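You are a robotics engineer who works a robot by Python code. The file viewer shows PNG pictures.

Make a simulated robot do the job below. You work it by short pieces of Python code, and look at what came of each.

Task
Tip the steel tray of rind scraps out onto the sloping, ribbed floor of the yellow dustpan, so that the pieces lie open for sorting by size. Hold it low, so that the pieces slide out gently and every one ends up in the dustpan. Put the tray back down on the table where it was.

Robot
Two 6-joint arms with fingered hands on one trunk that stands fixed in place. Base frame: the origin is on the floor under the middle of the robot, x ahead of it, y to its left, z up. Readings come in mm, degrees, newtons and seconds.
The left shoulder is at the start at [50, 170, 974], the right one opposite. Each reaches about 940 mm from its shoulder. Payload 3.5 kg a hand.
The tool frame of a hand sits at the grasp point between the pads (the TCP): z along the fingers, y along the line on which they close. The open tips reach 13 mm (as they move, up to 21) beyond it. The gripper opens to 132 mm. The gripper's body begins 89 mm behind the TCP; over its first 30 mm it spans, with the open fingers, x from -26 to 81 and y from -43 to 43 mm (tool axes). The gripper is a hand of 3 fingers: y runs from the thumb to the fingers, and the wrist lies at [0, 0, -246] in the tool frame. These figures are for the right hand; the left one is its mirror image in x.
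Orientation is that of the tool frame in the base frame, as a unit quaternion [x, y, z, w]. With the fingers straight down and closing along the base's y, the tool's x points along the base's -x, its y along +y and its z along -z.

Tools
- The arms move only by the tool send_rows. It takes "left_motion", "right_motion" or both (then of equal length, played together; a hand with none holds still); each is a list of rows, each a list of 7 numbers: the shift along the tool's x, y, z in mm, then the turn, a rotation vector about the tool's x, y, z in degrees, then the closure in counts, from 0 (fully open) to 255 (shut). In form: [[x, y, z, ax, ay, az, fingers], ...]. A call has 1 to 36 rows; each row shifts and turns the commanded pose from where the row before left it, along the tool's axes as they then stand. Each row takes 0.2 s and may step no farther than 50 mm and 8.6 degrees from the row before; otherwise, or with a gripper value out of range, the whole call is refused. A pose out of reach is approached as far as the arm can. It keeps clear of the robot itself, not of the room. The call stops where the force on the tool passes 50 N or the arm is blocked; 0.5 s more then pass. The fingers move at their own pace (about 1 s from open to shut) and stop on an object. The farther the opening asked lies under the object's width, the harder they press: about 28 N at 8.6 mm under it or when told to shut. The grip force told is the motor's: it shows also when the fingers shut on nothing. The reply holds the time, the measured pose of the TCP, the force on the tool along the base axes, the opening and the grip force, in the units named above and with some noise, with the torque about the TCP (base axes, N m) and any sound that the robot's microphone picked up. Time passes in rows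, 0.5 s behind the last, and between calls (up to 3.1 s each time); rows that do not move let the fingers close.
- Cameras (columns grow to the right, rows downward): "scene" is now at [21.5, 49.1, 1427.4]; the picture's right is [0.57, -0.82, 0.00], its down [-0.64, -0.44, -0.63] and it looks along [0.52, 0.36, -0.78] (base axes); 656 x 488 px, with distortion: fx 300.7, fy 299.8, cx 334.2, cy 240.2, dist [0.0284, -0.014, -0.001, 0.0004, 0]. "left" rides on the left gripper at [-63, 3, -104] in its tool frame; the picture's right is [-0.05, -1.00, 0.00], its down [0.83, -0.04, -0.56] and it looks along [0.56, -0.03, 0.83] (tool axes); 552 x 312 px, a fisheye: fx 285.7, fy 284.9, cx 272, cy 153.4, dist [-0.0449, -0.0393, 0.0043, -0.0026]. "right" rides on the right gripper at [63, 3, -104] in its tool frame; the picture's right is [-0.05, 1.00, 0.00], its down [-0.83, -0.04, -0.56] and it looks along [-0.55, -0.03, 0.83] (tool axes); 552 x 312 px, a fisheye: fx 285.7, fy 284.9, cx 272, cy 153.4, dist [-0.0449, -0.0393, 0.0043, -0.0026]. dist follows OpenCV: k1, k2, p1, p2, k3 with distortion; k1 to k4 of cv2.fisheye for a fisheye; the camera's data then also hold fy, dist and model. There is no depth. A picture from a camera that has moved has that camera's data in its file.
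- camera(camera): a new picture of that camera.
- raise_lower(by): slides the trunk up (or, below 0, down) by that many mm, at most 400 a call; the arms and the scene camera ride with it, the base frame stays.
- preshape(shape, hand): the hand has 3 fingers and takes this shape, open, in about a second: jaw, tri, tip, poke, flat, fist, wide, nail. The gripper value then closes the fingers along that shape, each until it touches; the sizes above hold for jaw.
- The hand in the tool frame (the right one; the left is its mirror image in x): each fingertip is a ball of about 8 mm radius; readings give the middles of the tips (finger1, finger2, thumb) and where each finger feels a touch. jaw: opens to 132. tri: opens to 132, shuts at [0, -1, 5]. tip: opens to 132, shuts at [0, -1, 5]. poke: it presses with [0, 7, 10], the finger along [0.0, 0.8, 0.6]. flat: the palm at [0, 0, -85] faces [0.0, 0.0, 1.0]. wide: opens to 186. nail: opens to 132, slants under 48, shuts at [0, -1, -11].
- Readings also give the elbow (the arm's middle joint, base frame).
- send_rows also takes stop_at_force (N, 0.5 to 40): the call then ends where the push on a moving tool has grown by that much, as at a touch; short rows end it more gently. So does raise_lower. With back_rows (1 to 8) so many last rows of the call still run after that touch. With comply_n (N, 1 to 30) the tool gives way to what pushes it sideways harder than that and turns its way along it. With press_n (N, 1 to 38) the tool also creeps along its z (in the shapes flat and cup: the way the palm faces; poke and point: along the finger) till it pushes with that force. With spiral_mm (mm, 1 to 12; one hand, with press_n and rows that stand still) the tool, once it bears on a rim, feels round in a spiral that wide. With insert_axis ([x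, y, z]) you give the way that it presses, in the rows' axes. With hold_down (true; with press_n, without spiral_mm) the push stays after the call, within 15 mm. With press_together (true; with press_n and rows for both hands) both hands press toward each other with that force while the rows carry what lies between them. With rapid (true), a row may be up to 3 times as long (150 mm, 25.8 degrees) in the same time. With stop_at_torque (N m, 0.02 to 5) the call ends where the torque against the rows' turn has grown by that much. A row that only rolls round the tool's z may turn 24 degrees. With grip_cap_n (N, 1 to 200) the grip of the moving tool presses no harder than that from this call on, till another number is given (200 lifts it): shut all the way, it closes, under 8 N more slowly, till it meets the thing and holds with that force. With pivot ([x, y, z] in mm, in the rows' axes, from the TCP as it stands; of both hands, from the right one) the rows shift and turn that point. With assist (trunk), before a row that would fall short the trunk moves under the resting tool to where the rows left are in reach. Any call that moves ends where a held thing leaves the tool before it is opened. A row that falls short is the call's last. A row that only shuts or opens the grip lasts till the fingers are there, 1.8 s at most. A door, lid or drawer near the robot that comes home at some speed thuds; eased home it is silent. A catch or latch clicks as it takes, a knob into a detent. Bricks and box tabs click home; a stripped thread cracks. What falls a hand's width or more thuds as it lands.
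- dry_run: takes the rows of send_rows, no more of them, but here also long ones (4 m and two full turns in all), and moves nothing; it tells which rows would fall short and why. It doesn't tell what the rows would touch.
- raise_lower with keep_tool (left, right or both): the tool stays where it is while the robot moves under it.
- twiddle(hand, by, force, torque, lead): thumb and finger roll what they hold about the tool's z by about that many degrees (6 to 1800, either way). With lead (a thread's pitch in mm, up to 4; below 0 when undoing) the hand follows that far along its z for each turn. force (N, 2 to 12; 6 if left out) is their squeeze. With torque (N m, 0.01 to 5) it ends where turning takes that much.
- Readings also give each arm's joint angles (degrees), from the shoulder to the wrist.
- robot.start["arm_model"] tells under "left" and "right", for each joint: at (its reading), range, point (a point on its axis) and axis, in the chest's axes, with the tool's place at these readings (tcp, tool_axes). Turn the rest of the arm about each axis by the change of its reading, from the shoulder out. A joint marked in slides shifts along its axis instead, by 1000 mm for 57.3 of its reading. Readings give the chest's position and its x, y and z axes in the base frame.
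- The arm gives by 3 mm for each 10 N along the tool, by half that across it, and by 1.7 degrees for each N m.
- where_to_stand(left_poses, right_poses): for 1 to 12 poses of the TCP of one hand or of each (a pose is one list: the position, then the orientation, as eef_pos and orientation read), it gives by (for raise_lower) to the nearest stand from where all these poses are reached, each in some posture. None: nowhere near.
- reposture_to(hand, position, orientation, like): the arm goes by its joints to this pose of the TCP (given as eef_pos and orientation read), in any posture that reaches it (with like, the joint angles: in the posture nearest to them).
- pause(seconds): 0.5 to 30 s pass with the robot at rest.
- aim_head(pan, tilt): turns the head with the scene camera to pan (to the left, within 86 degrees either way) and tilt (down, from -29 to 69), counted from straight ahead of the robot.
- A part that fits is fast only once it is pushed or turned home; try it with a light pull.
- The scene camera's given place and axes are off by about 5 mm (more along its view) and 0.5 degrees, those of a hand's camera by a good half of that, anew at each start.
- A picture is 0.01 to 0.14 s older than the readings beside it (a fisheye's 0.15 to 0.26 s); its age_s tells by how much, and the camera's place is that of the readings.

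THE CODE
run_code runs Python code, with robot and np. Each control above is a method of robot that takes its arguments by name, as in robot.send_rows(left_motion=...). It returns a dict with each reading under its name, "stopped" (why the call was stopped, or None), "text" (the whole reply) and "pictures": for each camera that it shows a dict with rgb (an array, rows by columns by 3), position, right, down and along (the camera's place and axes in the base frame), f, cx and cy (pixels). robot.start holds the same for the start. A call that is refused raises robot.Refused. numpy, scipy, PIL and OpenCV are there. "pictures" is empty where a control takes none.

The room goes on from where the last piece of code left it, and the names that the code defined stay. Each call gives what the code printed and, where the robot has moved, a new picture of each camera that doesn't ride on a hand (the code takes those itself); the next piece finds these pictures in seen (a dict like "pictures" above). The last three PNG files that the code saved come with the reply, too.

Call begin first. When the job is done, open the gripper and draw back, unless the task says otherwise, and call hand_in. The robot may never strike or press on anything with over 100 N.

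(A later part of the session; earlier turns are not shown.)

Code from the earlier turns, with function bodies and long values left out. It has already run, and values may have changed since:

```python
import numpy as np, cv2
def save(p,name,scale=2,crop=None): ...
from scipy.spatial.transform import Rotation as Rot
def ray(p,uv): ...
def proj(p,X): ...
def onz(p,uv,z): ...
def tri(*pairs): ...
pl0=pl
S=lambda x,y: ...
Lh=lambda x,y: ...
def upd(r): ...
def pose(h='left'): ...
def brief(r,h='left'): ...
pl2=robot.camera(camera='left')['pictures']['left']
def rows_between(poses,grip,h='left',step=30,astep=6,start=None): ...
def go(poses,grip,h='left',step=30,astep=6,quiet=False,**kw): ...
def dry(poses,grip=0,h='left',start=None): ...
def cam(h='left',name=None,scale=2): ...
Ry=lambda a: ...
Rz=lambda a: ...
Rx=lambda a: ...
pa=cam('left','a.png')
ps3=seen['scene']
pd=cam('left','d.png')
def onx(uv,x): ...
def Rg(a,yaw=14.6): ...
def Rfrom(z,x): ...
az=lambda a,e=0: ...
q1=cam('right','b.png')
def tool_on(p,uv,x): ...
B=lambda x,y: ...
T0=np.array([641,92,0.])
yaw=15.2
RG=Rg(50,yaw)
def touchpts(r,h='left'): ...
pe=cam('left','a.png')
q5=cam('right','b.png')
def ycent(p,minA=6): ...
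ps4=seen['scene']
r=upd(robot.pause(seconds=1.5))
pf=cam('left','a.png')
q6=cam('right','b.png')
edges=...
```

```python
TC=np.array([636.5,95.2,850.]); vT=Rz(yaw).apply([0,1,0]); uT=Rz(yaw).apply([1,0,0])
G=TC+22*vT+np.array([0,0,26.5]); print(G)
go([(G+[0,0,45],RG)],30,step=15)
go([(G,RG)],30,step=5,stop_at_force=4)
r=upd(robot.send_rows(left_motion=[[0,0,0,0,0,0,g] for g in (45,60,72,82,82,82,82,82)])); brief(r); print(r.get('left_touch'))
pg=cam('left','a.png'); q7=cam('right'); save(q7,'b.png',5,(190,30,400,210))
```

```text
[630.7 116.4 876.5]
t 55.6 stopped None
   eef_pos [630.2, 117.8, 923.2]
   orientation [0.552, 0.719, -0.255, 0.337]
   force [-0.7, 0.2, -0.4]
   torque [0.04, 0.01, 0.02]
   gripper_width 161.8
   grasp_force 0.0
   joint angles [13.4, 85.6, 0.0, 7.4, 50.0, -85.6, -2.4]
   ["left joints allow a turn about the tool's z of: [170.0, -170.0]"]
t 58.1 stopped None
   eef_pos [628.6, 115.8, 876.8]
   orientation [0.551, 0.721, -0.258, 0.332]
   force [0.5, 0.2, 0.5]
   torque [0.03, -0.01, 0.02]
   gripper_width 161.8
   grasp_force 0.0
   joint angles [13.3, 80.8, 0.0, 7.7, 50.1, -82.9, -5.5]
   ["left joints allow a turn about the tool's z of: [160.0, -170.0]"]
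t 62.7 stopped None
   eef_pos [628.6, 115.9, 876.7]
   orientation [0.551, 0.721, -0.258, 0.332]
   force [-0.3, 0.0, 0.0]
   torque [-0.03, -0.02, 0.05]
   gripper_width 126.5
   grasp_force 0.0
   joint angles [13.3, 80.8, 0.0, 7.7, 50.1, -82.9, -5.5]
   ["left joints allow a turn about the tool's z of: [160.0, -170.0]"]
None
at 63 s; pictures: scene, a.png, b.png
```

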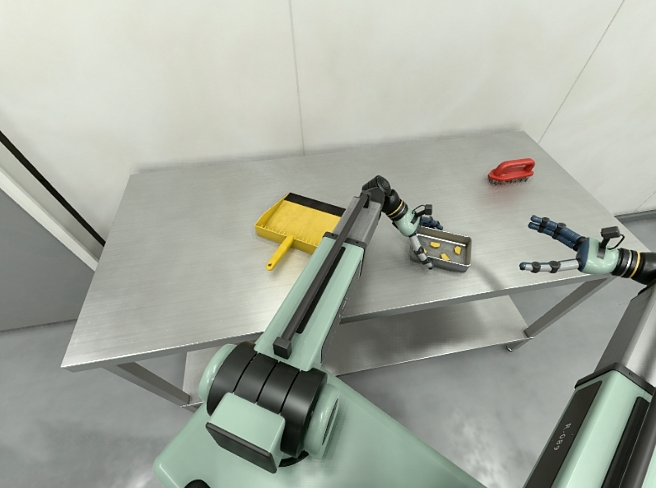

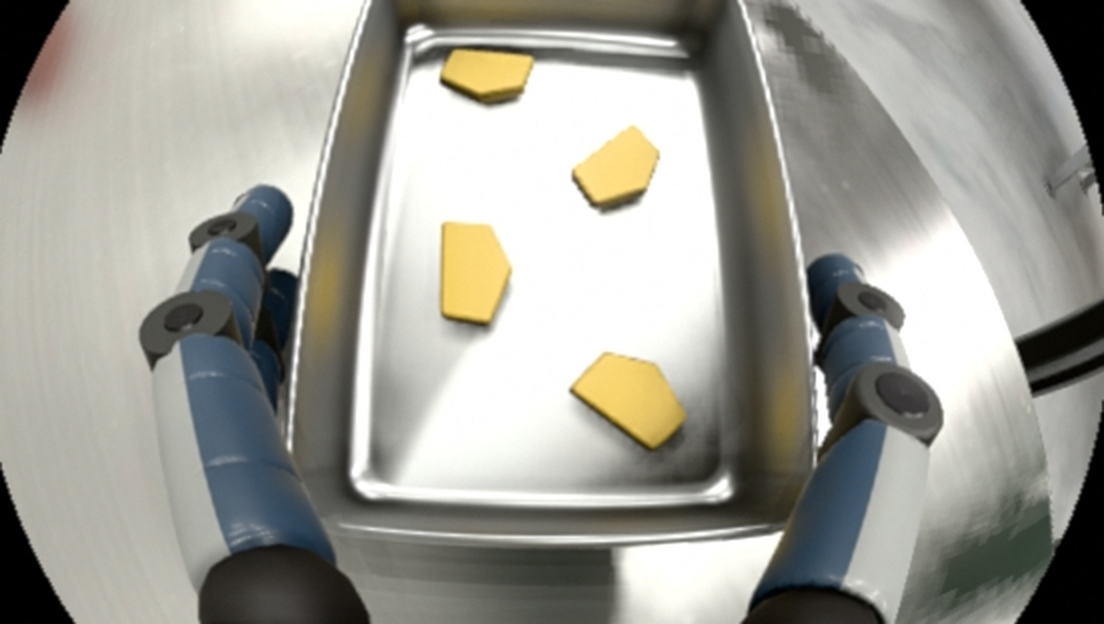

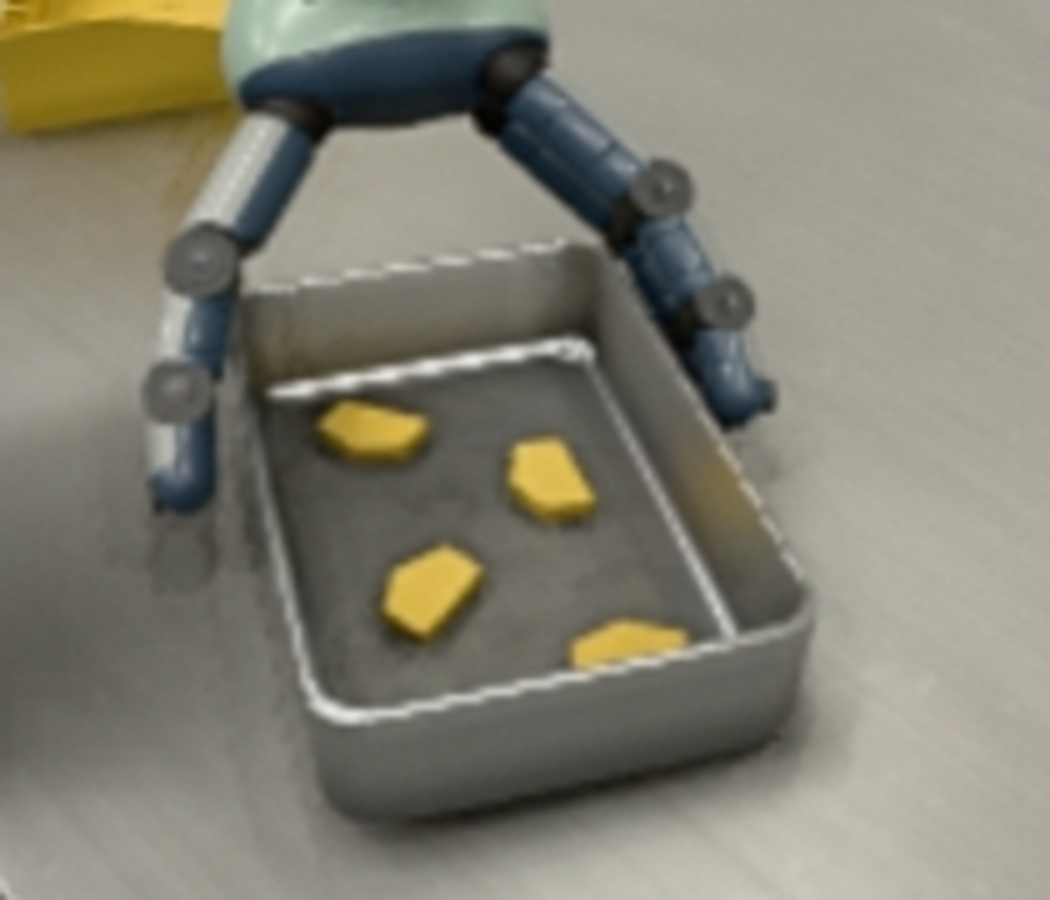

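```python
for g in (96,106,114,124,136,150):
    r=upd(robot.send_rows(left_motion=[[0,0,0,0,0,0,g]]*2))
    print(g,r['stopped'],r['left_gripper_width'],r['left_grasp_force'],r['left_force'],r['left_torque'],r.get('left_touch'),r['left_fingertips'])
ph=cam('left','a.png'); q8=cam('right'); save(q8,'b.png',5,(190,30,400,210))
```

```text
96 None 112.0 1.5 [0.3, -0.5, -0.4] [0.01, -0.02, -0.01] [[-12.2, 56.4, 6.9], [12.7, 55.8, -38.4], [0.7, -55.3, -23.6]] [[-11.2, 63.4, 6.0], [11.5, 62.8, 6.7], [0.3, -64.0, 4.6]]
106 None 108.4 2.3 [0.6, -0.7, -0.8] [0.02, -0.08, 0.01] [[-13.2, 55.5, 6.5], [13.1, 55.8, -38.2], [1.4, -54.9, -22.1]] [[-12.2, 62.3, 6.1], [12.5, 61.5, 4.5], [-0.5, -61.5, 5.4]]
114 None 106.8 15.3 [0.1, 0.0, 0.2] [0.0, -0.08, 0.0] [[-11.3, 55.8, 6.6], [10.5, 56.3, 4.7], [1.3, -55.3, -20.4]] [[-11.9, 61.0, 4.8], [10.5, 61.3, 5.2], [-0.1, -60.8, 4.0]]
124 None 105.6 28.0 [-0.4, -0.4, 0.0] [0.04, -0.08, -0.01] [[-11.5, 56.0, 6.0], [10.6, 56.0, 5.6], [-0.2, -54.5, 4.4]] [[-12.1, 60.8, 6.0], [10.5, 61.3, 5.2], [-0.5, -60.9, 4.4]]
136 None 105.2 27.9 [-0.4, -0.4, 0.4] [0.04, -0.06, -0.02] [[-12.5, 55.9, 5.8], [10.6, 56.1, 4.6], [0.8, -54.0, 5.1]] [[-12.1, 60.8, 6.0], [10.5, 61.3, 5.2], [0.0, -60.0, 4.3]]
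150 None 105.2 27.9 [0.4, 0.6, 0.0] [0.07, -0.03, -0.04] [[-11.7, 56.3, 5.9], [11.5, 56.1, 4.9], [-0.5, -54.2, 3.3]] [[-12.1, 60.8, 6.0], [10.5, 61.3, 5.2], [0.0, -60.0, 4.3]]
at 68 s; pictures: scene, a.png, b.png
```

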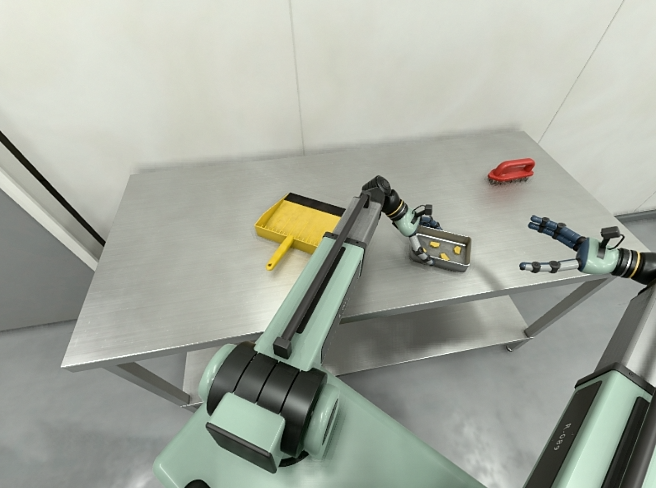

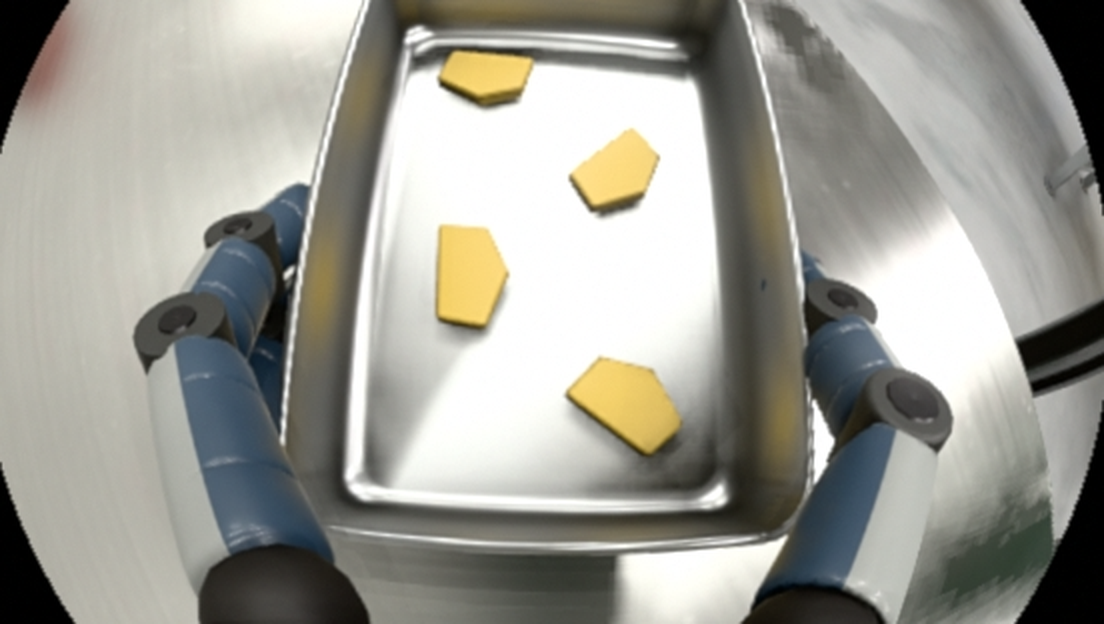

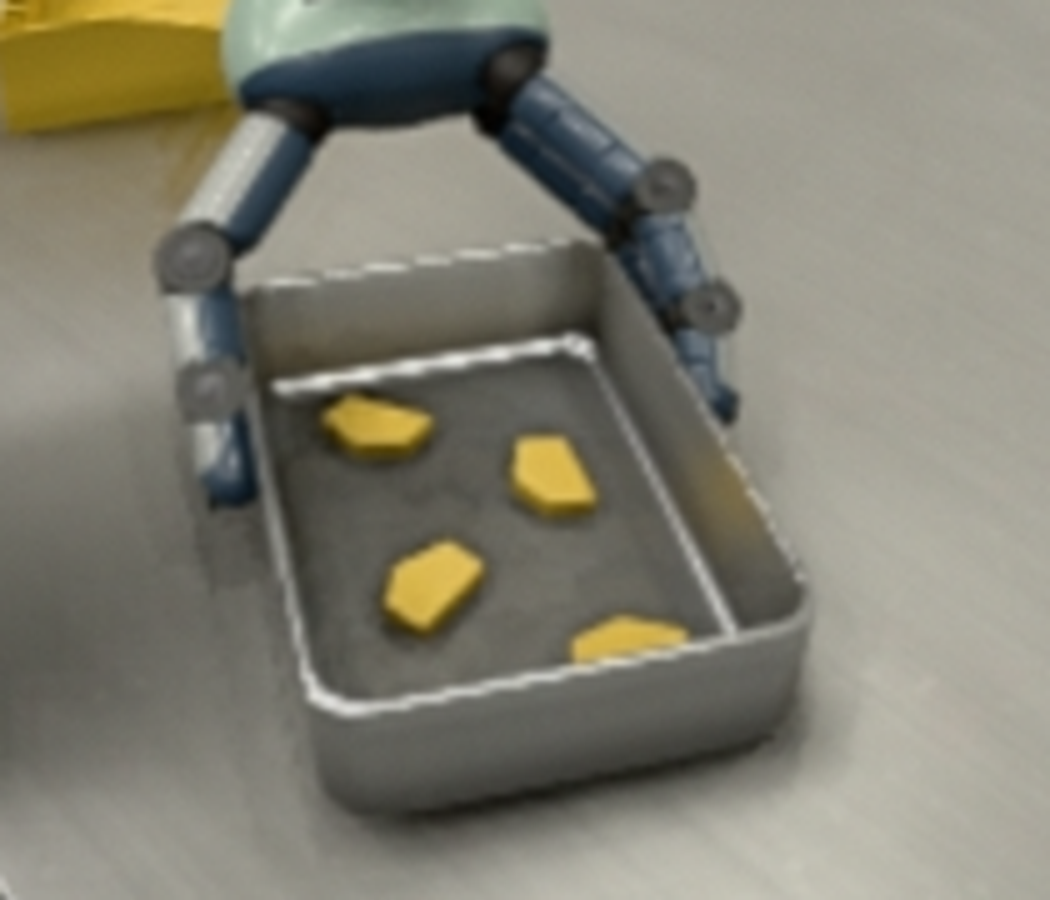

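```python
GR=150
r=upd(robot.pause(seconds=1)); F0=np.array(r['left_force']); print(F0,r['left_torque'])
Gp,GRot=pose(); print(Gp,GRot.as_quat().round(3).tolist())
go([(Gp+[0,0,20],GRot)],GR,step=4)
r=upd(robot.pause(seconds=2)); print(r['left_force'],r['left_torque'],r.get('left_touch'))
pi_=cam('left','a.png'); q9=cam('right'); save(q9,'b.png',5,(190,30,400,210))
print(ycent(ph),ycent(pi_))
```

```text
[0.4 0.4 0.1] [0.02, -0.05, -0.02]
[628.6 115.8 876.5] [0.551, 0.721, -0.257, 0.333]
t 71.1 stopped None
   eef_pos [631.2, 115.2, 896.3]
   orientation [0.551, 0.721, -0.257, 0.331]
   force [0.0, 0.1, -2.4]
   torque [0.05, -0.03, -0.04]
   gripper_width 105.2
   grasp_force 28.2
   joint angles [13.1, 82.9, 0.0, 7.6, 49.8, -84.1, -3.8]
   ["left joints allow a turn about the tool's z of: [160.0, -170.0]"]
[0.2, -0.6, -2.3] [0.03, 0.01, 0.01] [[-12.6, 55.6, 6.3], [11.2, 56.0, 4.8], [-0.6, -53.4, 3.6]]
[((np.float64(242.6), np.float64(36.0)), 816), ((np.float64(307.9), np.float64(85.9)), 933), ((np.float64(233.6), np.float64(137.6)), 1379), ((np.float64(160.6), np.float64(143.8)), 189), ((np.float64(313.4), np.float64(201.1)), 1530), ((np.float64(390.9), np.float64(211.1)), 92)] [((np.float64(242.6), np.float64(36.4)), 801), ((np.float64(307.8), np.float64(86.2)), 935), ((np.float64(233.6), np.float64(137.9)), 1360), ((np.float64(313.4), np.float64(201.2)), 1535), ((np.float64(391.0), np.float64(211.5)), 111)]
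at 73 s; pictures: scene, a.png, b.png
```

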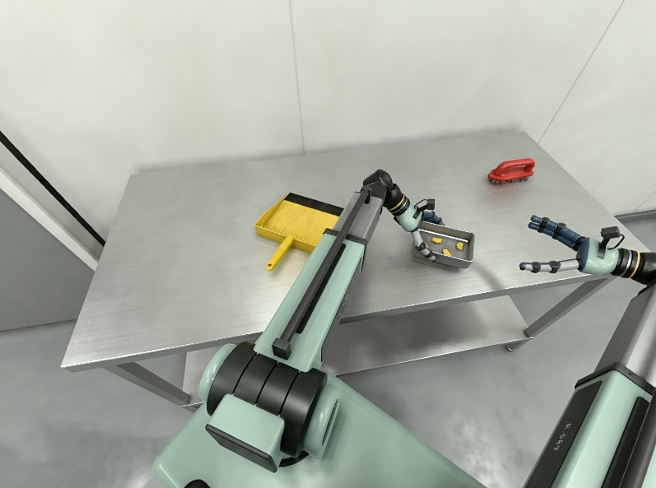

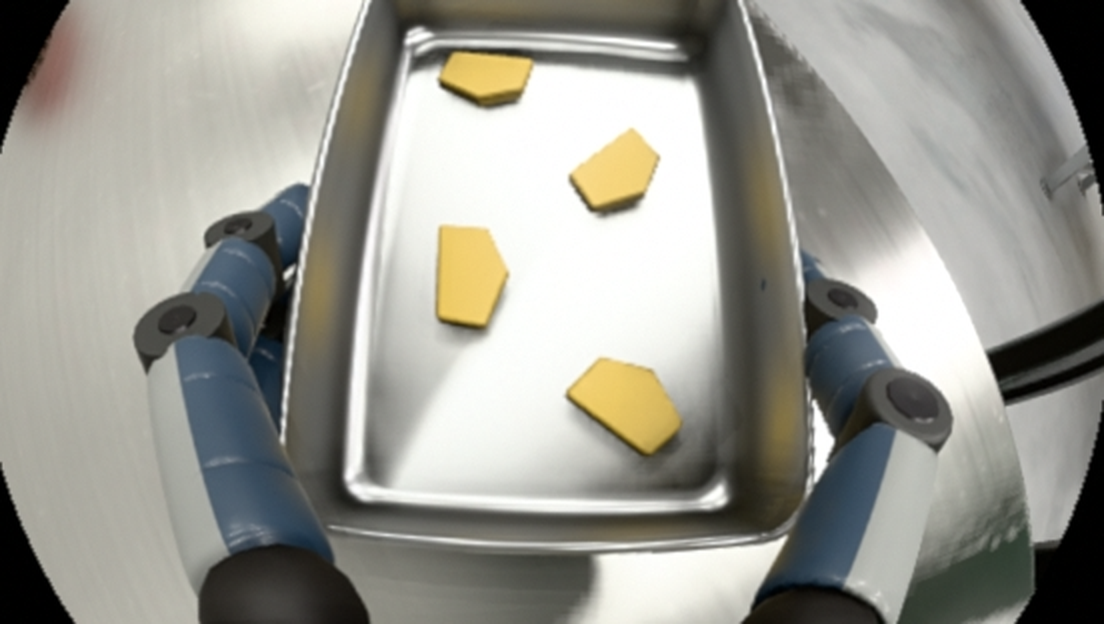

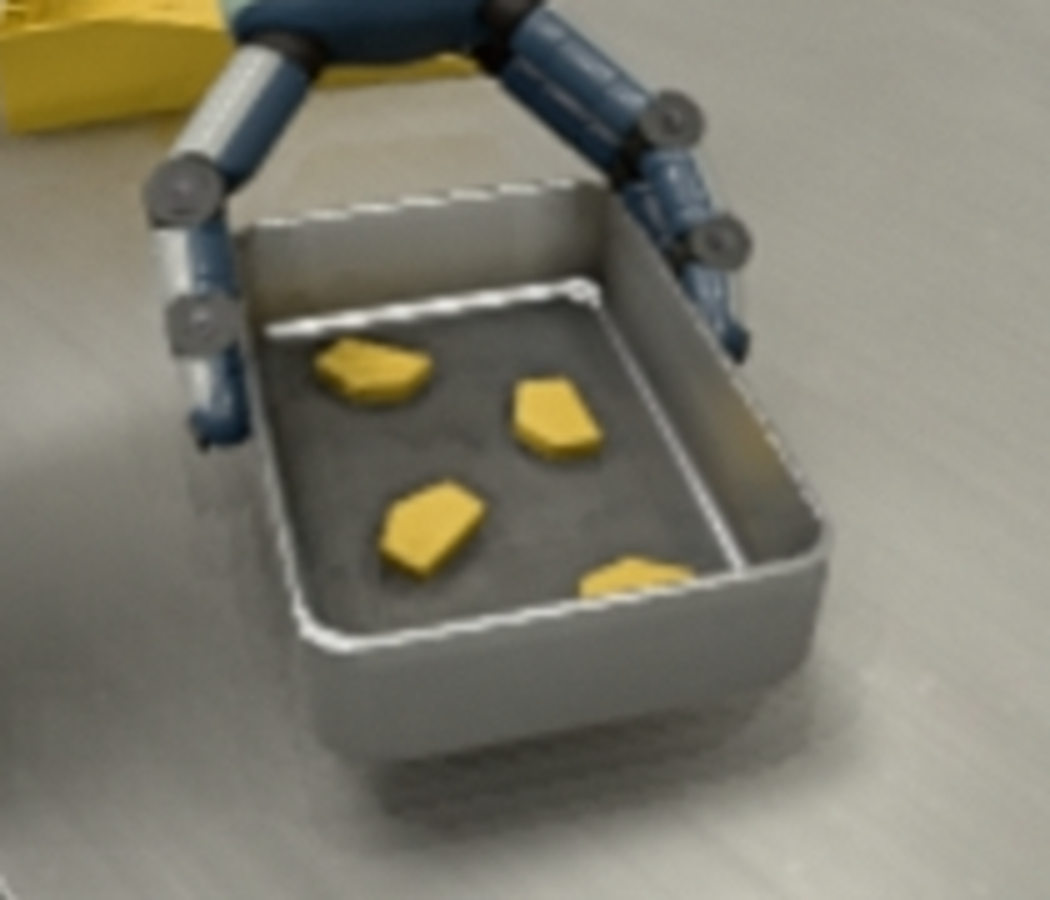

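```python
# tray frame in tool frame
TR=Rz(15.6); TP=TC+1.5*vT
R_tt=GRot.inv()*TR; p_tt=GRot.inv().apply(TP-Gp)
def tray2tool(X): return p_tt+R_tt.apply(X)
E_t=tray2tool([0,-77.5,41]); print('rim edge in tool',E_t)
D0=np.array([402,469,0.]); DR=Rz(12.1)
def pour(th,vE,zlow,u=85,roll=0):
    Rt=DR*Ry(-roll)*Rx(th)
    R=Rt*R_tt.inv()
    E=D0+DR.apply([u,vE,0])+[0,0,zlow+41*max(np.cos(np.radians(th)),0)]
    return E-R.apply(E_t),R
def wallz(u): return np.where(u<55,902,902-(u-55)*49/150)
def clear(p,R):
    g=np.linspace
    tr=np.array([[x,y,z] for x in g(-54,54,5) for y in g(-77.5,77.5,32) for z in (0,20,41)])
    camb=np.array([[x,y,z] for x in g(-82,-28,8) for y in (-10,16) for z in g(-138,-89,8)])
    body=np.array([[x,y,z] for x in (-30,30) for y in g(-45,45,4) for z in g(-200,-85,14)])
    wr=np.array([[50*np.cos(a),50*np.sin(a),z] for a in g(0,6.28,12) for z in (-200,-246,-290)])
    fing=np.array([[x,y,z] for x in (-22,22) for y in (-75,75) for z in g(-60,14,5)])
    out={}
    for nm,P in (('tray',tray2tool(tr)),('cam',camb),('body',body),('wrist',wr),('fing',fing)):
        W=p+R.apply(P); D=DR.inv().apply(W-D0)
        inside=(D[:,0]>-12)&(D[:,0]<215)&(abs(D[:,1])<131)
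        h=np.where(inside,853+np.clip(D[:,0],0,167)*11/167,850)
        h=np.where(inside&(abs(D[:,1])>106),np.maximum(h,wallz(D[:,0])),h)
        h=np.where(inside&(D[:,0]<20),902,h)
        out[nm]=round(float((W[:,2]-h).min()))
    return out
plan=[(0,-25,925),(15,-15,905),(30,-5,880),(45,5,872),(70,10,870),(90,10,870),(105,10,870),(115,20,870),(125,30,870),(130,20,870),(135,0,872)]
for a in plan:
    p,R=pour(*a); print(a,p,clear(p,R))
_=dry([(Gp+[0,0,80],GRot)]+[pour(*a) for a in plan],GR)
```

```text
rim edge in tool [-74.4   2.8  65.4]
(0, -25, 925) [467.8 557.7 951.5] {'tray': 23, 'cam': 135, 'body': 127, 'wrist': 193, 'fing': 24}
(15, -15, 905) [465.6 567.9 956. ] {'tray': 33, 'cam': 149, 'body': 141, 'wrist': 242, 'fing': 30}
(30, -5, 880) [464.8 571.5 951.9] {'tray': 18, 'cam': 185, 'body': 171, 'wrist': 250, 'fing': 30}
(45, 5, 872) [465.4 569.  960. ] {'tray': 10, 'cam': 191, 'body': 141, 'wrist': 256, 'fing': 43}
(70, 10, 870) [471.1 542.2 971.1] {'tray': 8, 'cam': 167, 'body': 179, 'wrist': 283, 'fing': 49}
(90, 10, 870) [477.9 510.3 968. ] {'tray': 8, 'cam': 103, 'body': 152, 'wrist': 198, 'fing': 42}
(105, 10, 870) [483.4 485.1 968.4] {'tray': 8, 'cam': 56, 'body': 106, 'wrist': 193, 'fing': 41}
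(115, 20, 870) [484.8 478.3 964.9] {'tray': 8, 'cam': 32, 'body': 75, 'wrist': 155, 'fing': 38}
(125, 30, 870) [486.1 472.4 958.6] {'tray': 8, 'cam': 6, 'body': 52, 'wrist': 113, 'fing': 32}
(130, 20, 870) [489.8 455.2 954.4] {'tray': 8, 'cam': 8, 'body': 37, 'wrist': 91, 'fing': 29}
(135, 0, 872) [495.4 428.7 951.5] {'tray': 10, 'cam': 27, 'body': 79, 'wrist': 70, 'fing': 27}
left hand would fall short: row 2, 3 (row 2: joint 5 at its end (1 is at the shoulder); short by 107.0 mm and 2.0 degrees; another posture of the arm reaches the last pose; with assist the robot looks for a place from which the rows are in reach)
left fingertips at the last pose, as now bent (base frame): [[551.0, 448.0, 937.0], [551.0, 449.0, 961.0], [433.0, 420.0, 949.0]]
at 73 s; pictures: scene
```

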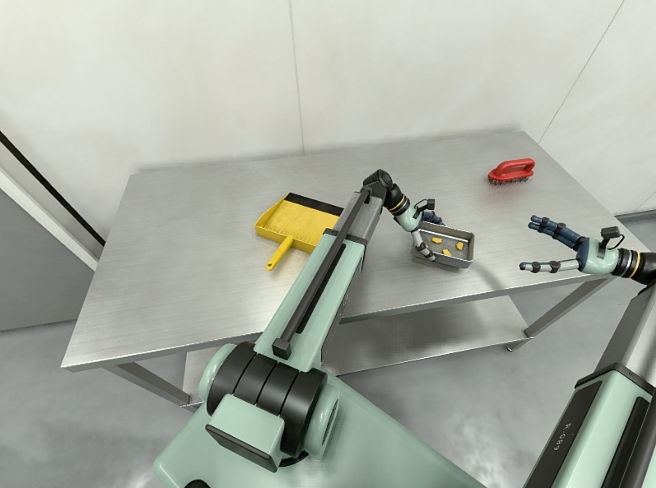

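```python
def pour(th,vE,zlow,u=85,roll=0,dyaw=0):
    Rt=DR*Rz(dyaw)*Ry(-roll)*Rx(th)
    R=Rt*R_tt.inv()
    E=D0+DR.apply([u,vE,0])+[0,0,zlow+41*max(np.cos(np.radians(th)),0)]
    return E-R.apply(E_t),R
def j5(p,R,zs=1123):
    z=R.apply([0,0,1]);W=p-246*z;f=W-[50,171,zs];r=np.linalg.norm(f)
    return round(np.degrees(np.arccos(f@z/r))),round(r)
plan=[(0,-85,925,95,0,15),(15,-60,910,92,0,13),(30,-30,882,88,0,8),(45,-5,872,85,0,3),(60,5,870),(75,10,870),(90,10,870),(105,10,870),(115,20,870),(125,25,870),(130,15,870),(135,0,872)]
for a in plan:
    p,R=pour(*a); print(a,p,clear(p,R),j5(p,R),j5(p,R,1200))
_=dry([(Gp+[0,0,80],GRot)]+[pour(*a) for a in plan],GR)
```

```text
(0, -85, 925, 95, 0, 15) [466.2 492.1 951.5] {'tray': 23, 'cam': 173, 'body': 82, 'wrist': 193, 'fing': 24} (111, 592) (106, 598)
(15, -60, 910, 92, 0, 13) [460.9 517.8 961. ] {'tray': 29, 'cam': 192, 'body': 112, 'wrist': 228, 'fing': 35} (109, 593) (103, 593)
(30, -30, 882, 88, 0, 8) [460.7 543.9 953.9] {'tray': 20, 'cam': 188, 'body': 122, 'wrist': 243, 'fing': 32} (106, 596) (99, 593)
(45, -5, 872, 85, 0, 3) [463.4 558.2 960. ] {'tray': 10, 'cam': 192, 'body': 141, 'wrist': 256, 'fing': 43} (101, 584) (93, 578)
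(60, 5, 870) [469.1 551.4 968.1] {'tray': 8, 'cam': 181, 'body': 185, 'wrist': 297, 'fing': 49} (95, 554) (87, 547)
(75, 10, 870) [472.7 534.6 971.5] {'tray': 8, 'cam': 157, 'body': 174, 'wrist': 272, 'fing': 48} (90, 523) (82, 518)
(90, 10, 870) [477.9 510.3 968. ] {'tray': 8, 'cam': 103, 'body': 152, 'wrist': 198, 'fing': 42} (87, 500) (80, 501)
(105, 10, 870) [483.4 485.1 968.4] {'tray': 8, 'cam': 56, 'body': 106, 'wrist': 193, 'fing': 41} (88, 492) (83, 500)
(115, 20, 870) [484.8 478.3 964.9] {'tray': 8, 'cam': 32, 'body': 75, 'wrist': 155, 'fing': 38} (89, 495) (86, 509)
(125, 25, 870) [487.1 467.5 958.6] {'tray': 8, 'cam': 6, 'body': 49, 'wrist': 113, 'fing': 32} (92, 504) (90, 525)
(130, 15, 870) [490.8 450.3 954.4] {'tray': 8, 'cam': 38, 'body': 37, 'wrist': 91, 'fing': 29} (95, 512) (93, 536)
(135, 0, 872) [495.4 428.7 951.5] {'tray': 10, 'cam': 27, 'body': 79, 'wrist': 70, 'fing': 27} (99, 522) (98, 549)
every row is in reach
left fingertips at the last pose, as now bent (base frame): [[551.0, 448.0, 937.0], [551.0, 449.0, 961.0], [433.0, 420.0, 949.0]]
at 73 s; pictures: scene
```

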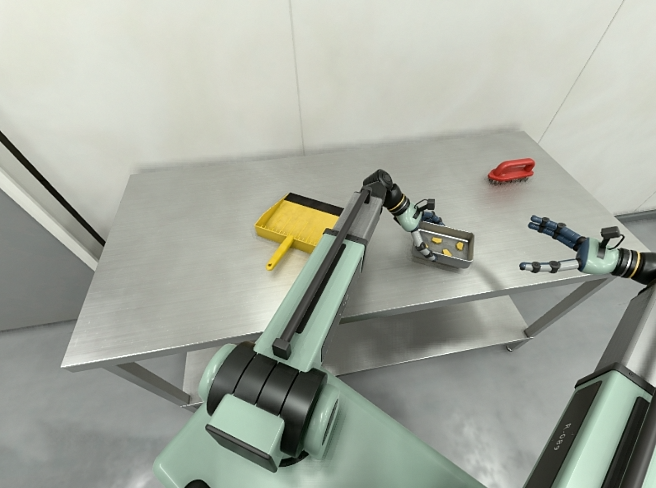

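```python
from scipy.spatial.transform import Slerp
def ease(a,b,n):
    sl=Slerp([0,1],Rot.concatenate([a[1],b[1]]))
    s=(1-np.cos(np.pi*np.arange(1,n+1)/n))/2
    return [(np.array(a[0])*(1-t)+np.array(b[0])*t,sl(min(t,1.0))) for t in s]
go(ease(pose(),(Gp+[0,0,80],GRot),8),GR,quiet=True)
r=go(ease(pose(),pour(*plan[0]),30),GR)
r=upd(robot.pause(seconds=1)); print(r['left_force'],r.get('left_touch'))
pj=cam('left','a.png'); qa=cam('right'); save(qa,'b.png',5,(120,0,330,120))
print(ycent(pj))
```

```text
t 81.3 stopped None
   eef_pos [465.0, 490.8, 950.7]
   orientation [0.478, 0.772, -0.221, 0.357]
   force [0.5, 0.2, -2.6]
   torque [0.07, 0.01, 0.02]
   gripper_width 105.2
   grasp_force 28.5
   joint angles [55.5, 89.0, 0.0, 9.7, 45.3, -110.7, -20.6]
   ["left joints allow a turn about the tool's z of: [150.0, -190.0]"]
[-1.2, -0.5, -2.1] [[-11.8, 56.2, 5.9], [10.6, 55.8, 5.2], [-0.6, -55.0, 4.0]]
[((np.float64(242.7), np.float64(36.3)), 786), ((np.float64(387.2), np.float64(49.2)), 20), ((np.float64(307.8), np.float64(85.7)), 959), ((np.float64(233.6), np.float64(137.6)), 1435), ((np.float64(159.4), np.float64(146.6)), 109), ((np.float64(313.1), np.float64(200.9)), 1563), ((np.float64(483.1), np.float64(213.9)), 553), ((np.float64(391.8), np.float64(209.2)), 121), ((np.float64(410.0), np.float64(214.5)), 129), ((np.float64(242.5), np.float64(291.4)), 4610), ((np.float64(331.5), np.float64(293.5)), 746)]
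at 82 s; pictures: scene, a.png, b.png
```

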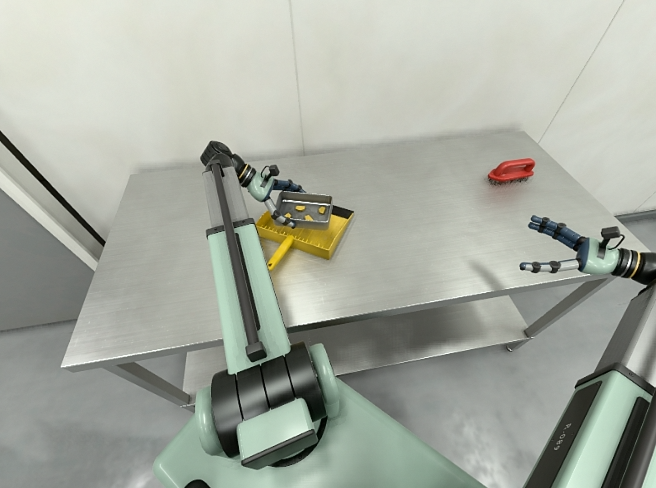

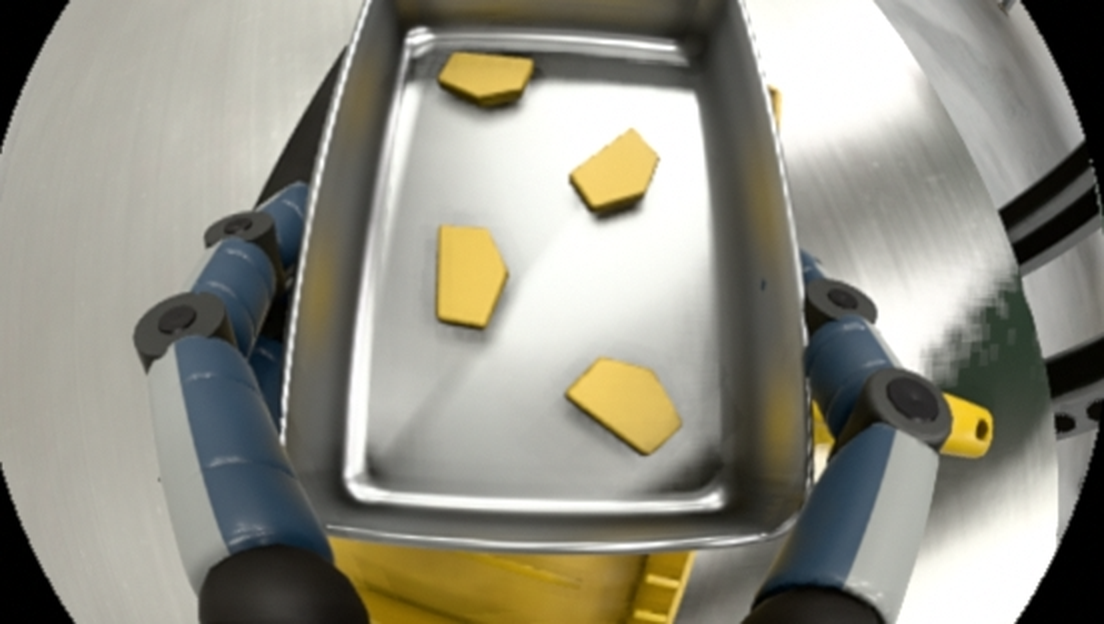

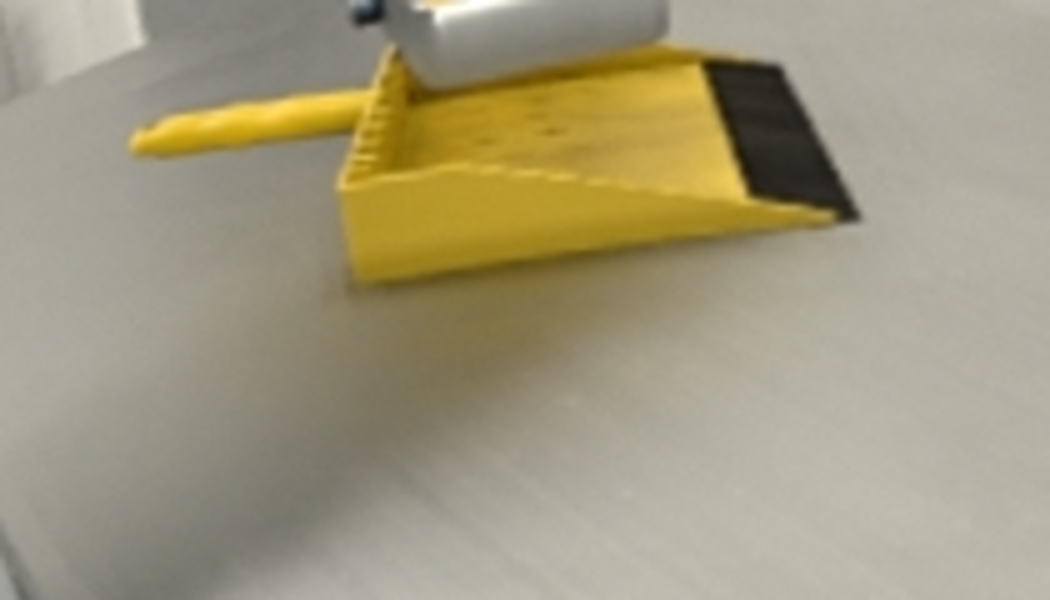

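```python
Robs2=Rfrom(az(108,5),[0,0,1])
go([([640,30,1010],Robs2)],0,h='right',step=15)
def pourpath(a,b,n):
    a=np.array(list(a)+[85,0,0][len(a)-3:],float);b=np.array(list(b)+[85,0,0][len(b)-3:],float)
    return [pour(*(a+(b-a)*t)) for t in np.arange(1,n+1)/n]
def gopath(P,**kw):
    # blend out the offset between measured pose and path start
    return go(P,GR,**kw)
r=gopath(pourpath(plan[0],plan[1],12)+pourpath(plan[1],plan[2],20),stop_at_force=6)
r=upd(robot.pause(seconds=1)); print(r['left_force'],r.get('left_touch'))
pk=cam('left','a.png'); qb=cam('right'); save(qb,'b.png',4,(140,20,420,220))
```

```text
t 84.5 stopped None
   eef_pos [639.7, 28.8, 1009.6]
   orientation [-0.395, -0.548, -0.434, 0.596]
   force [0.8, 0.1, 0.3]
   torque [-0.01, 0.02, 0.03]
   gripper_width 131.8
   grasp_force 0.0
   joint angles [3.1, 78.4, 0.0, 15.1, 91.0, -112.0, -10.6]
   ["right joints allow a turn about the tool's z of: [180.0, -160.0]"]
t 91.5 stopped None
   eef_pos [460.7, 545.3, 956.0]
   orientation [0.565, 0.807, -0.103, 0.137]
   force [-1.4, -0.7, -1.5]
   torque [0.04, 0.02, 0.02]
   gripper_width 105.2
   grasp_force 28.1
   joint angles [49.3, 96.3, 0.0, 10.2, 17.3, -106.0, -25.8]
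   ["left joints allow a turn about the tool's z of: [140.0, -190.0]"]
[0.1, -0.5, -2.7] [[-12.5, 55.4, 5.8], [10.9, 55.9, 5.1], [0.1, -53.8, 3.8]]
at 92 s; pictures: scene, a.png, b.png
```

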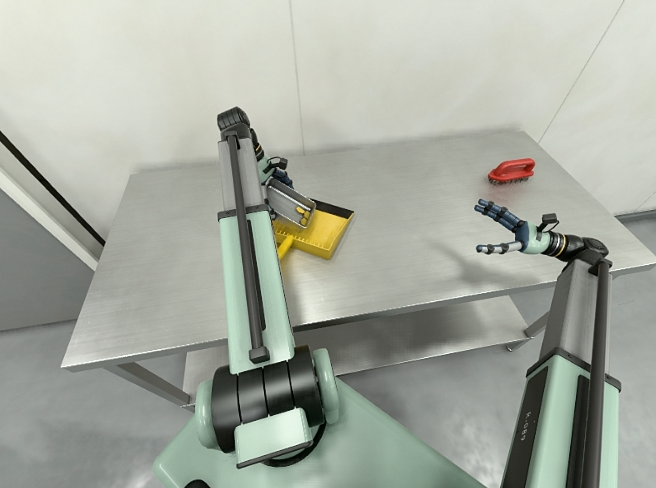

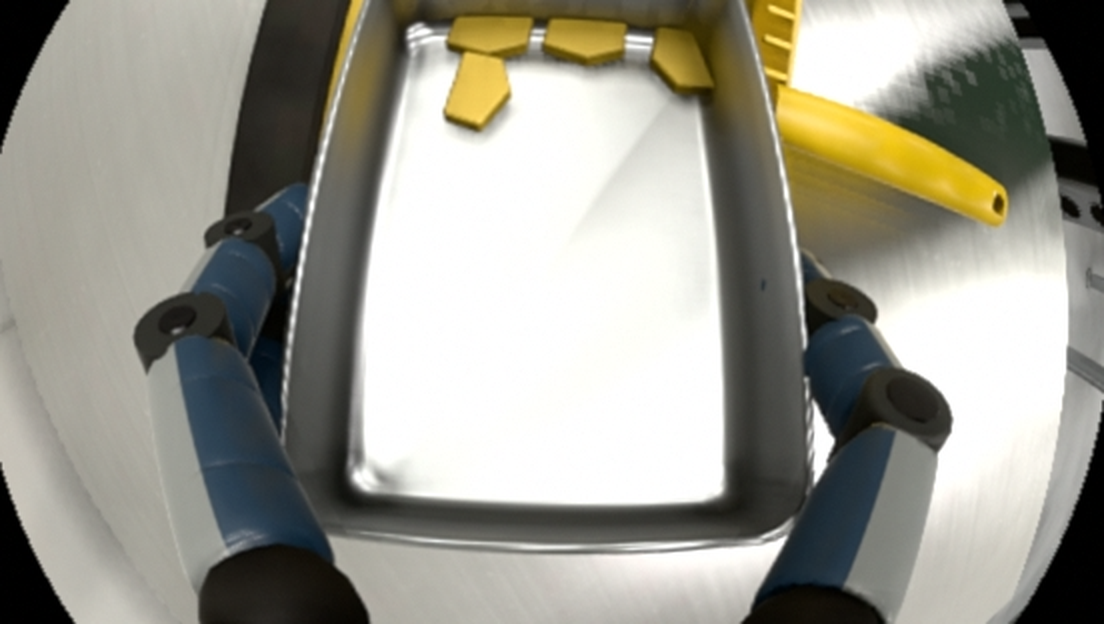

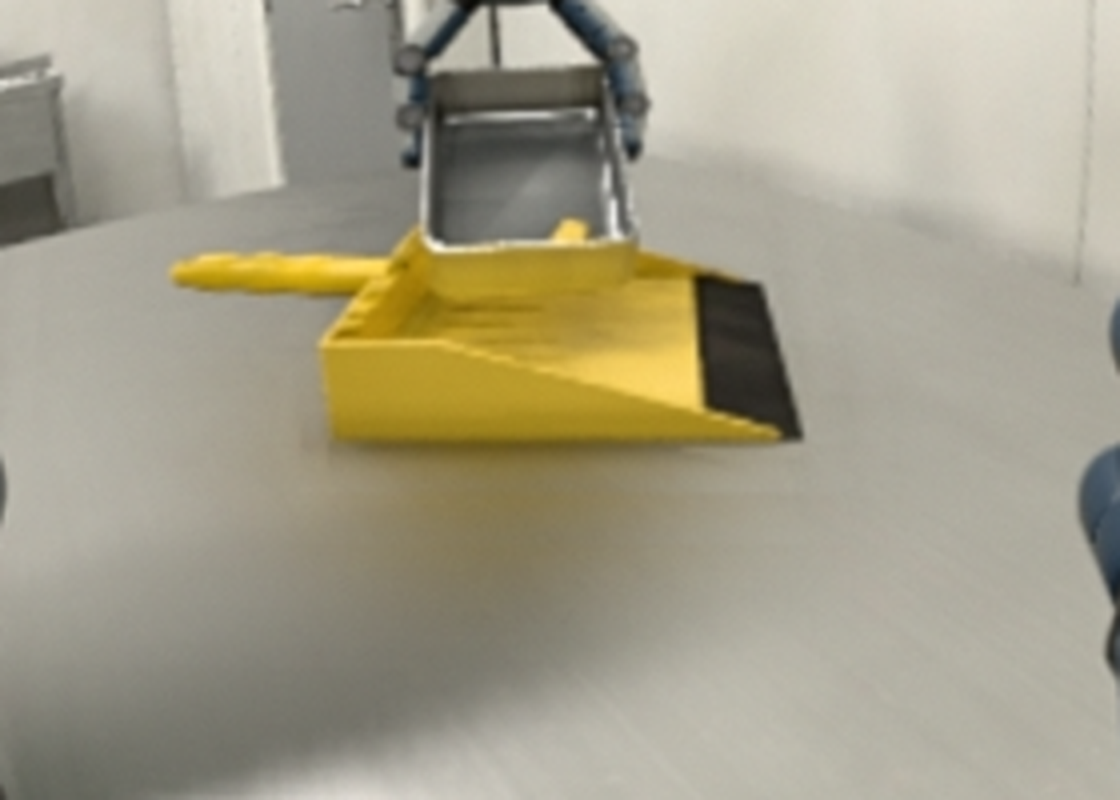

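```python
w45=(45,-5,876,85,0,3); w80=(80,15,873,85,0,0)
r=gopath(pourpath(plan[2],w45,12)+pourpath(w45,w80,22),stop_at_force=4)
r=upd(robot.pause(seconds=1)); print(r['left_force'],r['left_torque'],r.get('left_touch'))
pk=cam('left','a.png'); qb=cam('right'); save(qb,'b.png',5,(160,20,380,160))
p,R=pose(); print('edge',DR.inv().apply(p+R.apply(tray2tool([[-53,-77.5,41],[53,-77.5,41],[-53,-77.5,0],[53,-77.5,0]]))-D0))
```

```text
t 99.9 stopped None
   eef_pos [474.3, 531.4, 971.2]
   orientation [0.608, 0.751, 0.161, -0.203]
   force [0.5, -0.3, -2.9]
   torque [-0.02, -0.01, 0.0]
   gripper_width 104.8
   grasp_force 28.3
   joint angles [27.5, 97.0, 0.0, 5.5, -29.2, -88.8, -17.0]
   ["left joints allow a turn about the tool's z of: [150.0, -190.0]"]
[-0.3, -0.3, -2.6] [-0.03, -0.01, 0.02] [[-12.4, 56.4, 5.0], [10.7, 55.8, 5.4], [0.8, -54.1, 3.3]]
edge [[ 32.9  14.7 877.1]
 [138.9  14.4 877.3]
 [ 33.   55.1 869.9]
 [139.   54.8 870.1]]
at 101 s; pictures: scene, a.png, b.png
```

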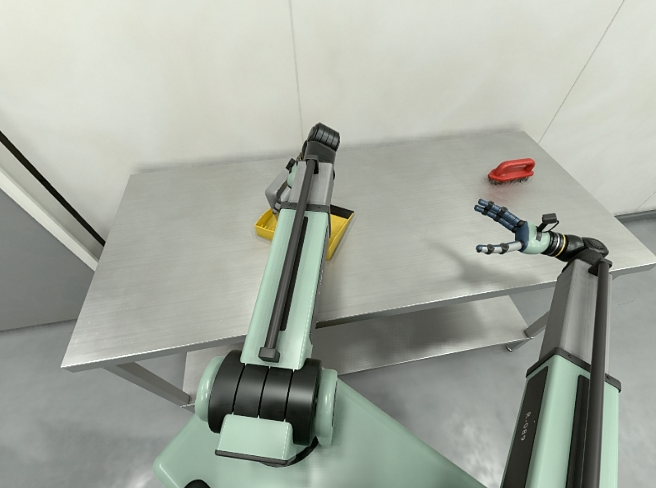

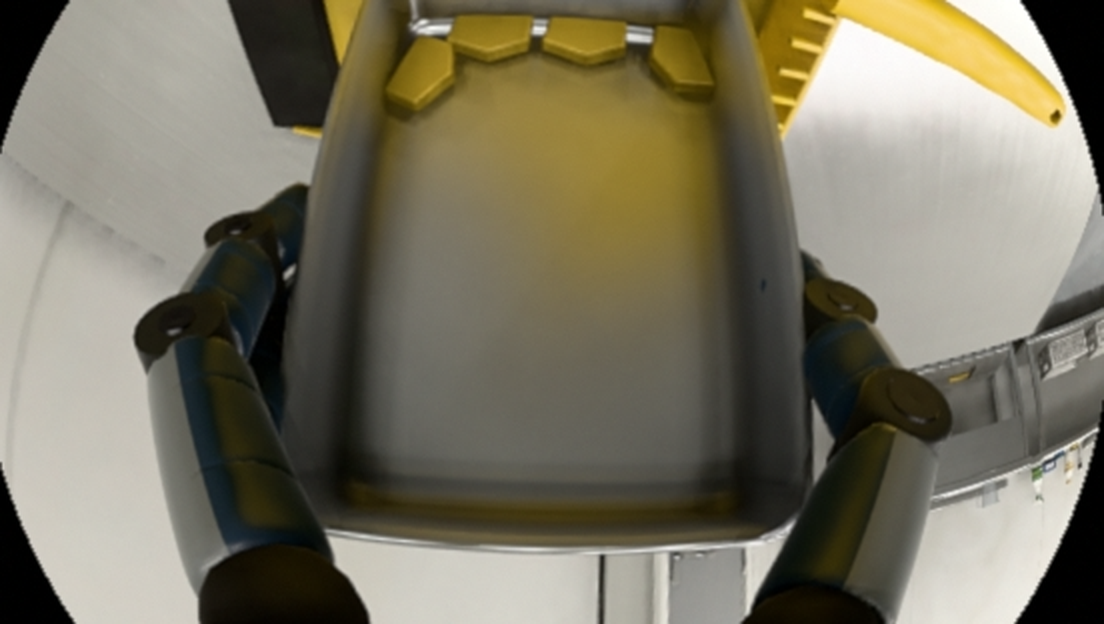

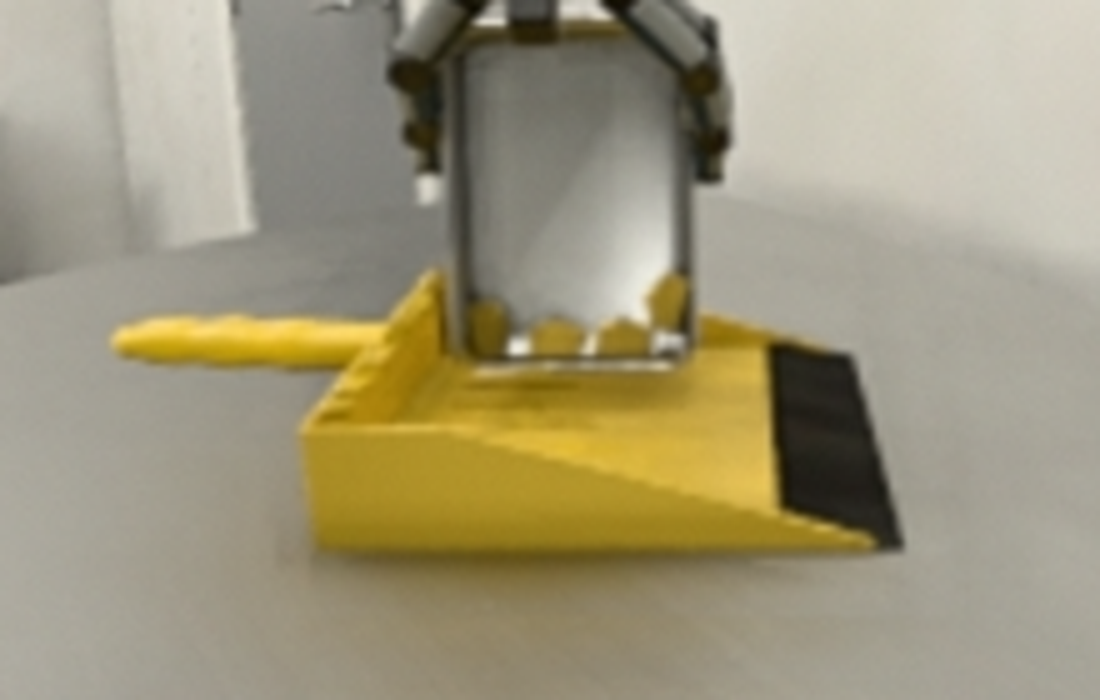

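```python
w85=(85,15,872,80,0,0)
r=gopath(pourpath(w80,w85,5),stop_at_force=4,quiet=True)
r=gopath(pourpath(w85,(85,15,852,80,0,0),25),stop_at_force=2)
def edge():
    p,R=pose(); return DR.inv().apply(p+R.apply(tray2tool([[-53,-77.5,41],[53,-77.5,41],[-53,-77.5,0],[53,-77.5,0]]))-D0)
print(edge())
r=upd(robot.pause(seconds=1)); print(r['left_force'],r['left_torque'],r.get('left_touch'));print(edge())
pk=cam('left','a.png'); qc=cam('right'); save(qc,'b.png',5,(160,20,380,160))
```

```text
t 107.1 stopped stopped in row 21 (left hand): the force on the tool changed by as much as was asked; the commanded pose now lies on the row's line, as far along as the tool got
   eef_pos [471.8, 524.1, 958.4]
   orientation [0.597, 0.743, 0.189, -0.237]
   force [0.5, 0.2, -2.0]
   torque [-0.04, -0.04, -0.05]
   gripper_width 104.8
   grasp_force 27.5
   joint angles [24.9, 94.1, 0.0, 4.8, -34.7, -86.3, -12.7]
   ["left joints allow a turn about the tool's z of: [160.0, -180.0]", "stopped in row 21 (left hand): the force on the tool changed by as much as was asked; the commanded pose now lies on the row's line, as far along as the tool got"]
[[ 29.6  16.1 861.7]
 [135.6  16.5 862.4]
 [ 29.5  57.  858.2]
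 [135.5  57.4 858.9]]
[-0.3, 0.6, -1.7] [-0.03, 0.02, -0.02] [[-11.4, 56.4, 6.7], [10.4, 56.1, 4.9], [-0.3, -54.1, 4.1]]
[[ 29.7  15.6 861.9]
 [135.7  16.  862.6]
 [ 29.5  56.4 858.4]
 [135.5  56.8 859.1]]
at 108 s; pictures: scene, a.png, b.png
```

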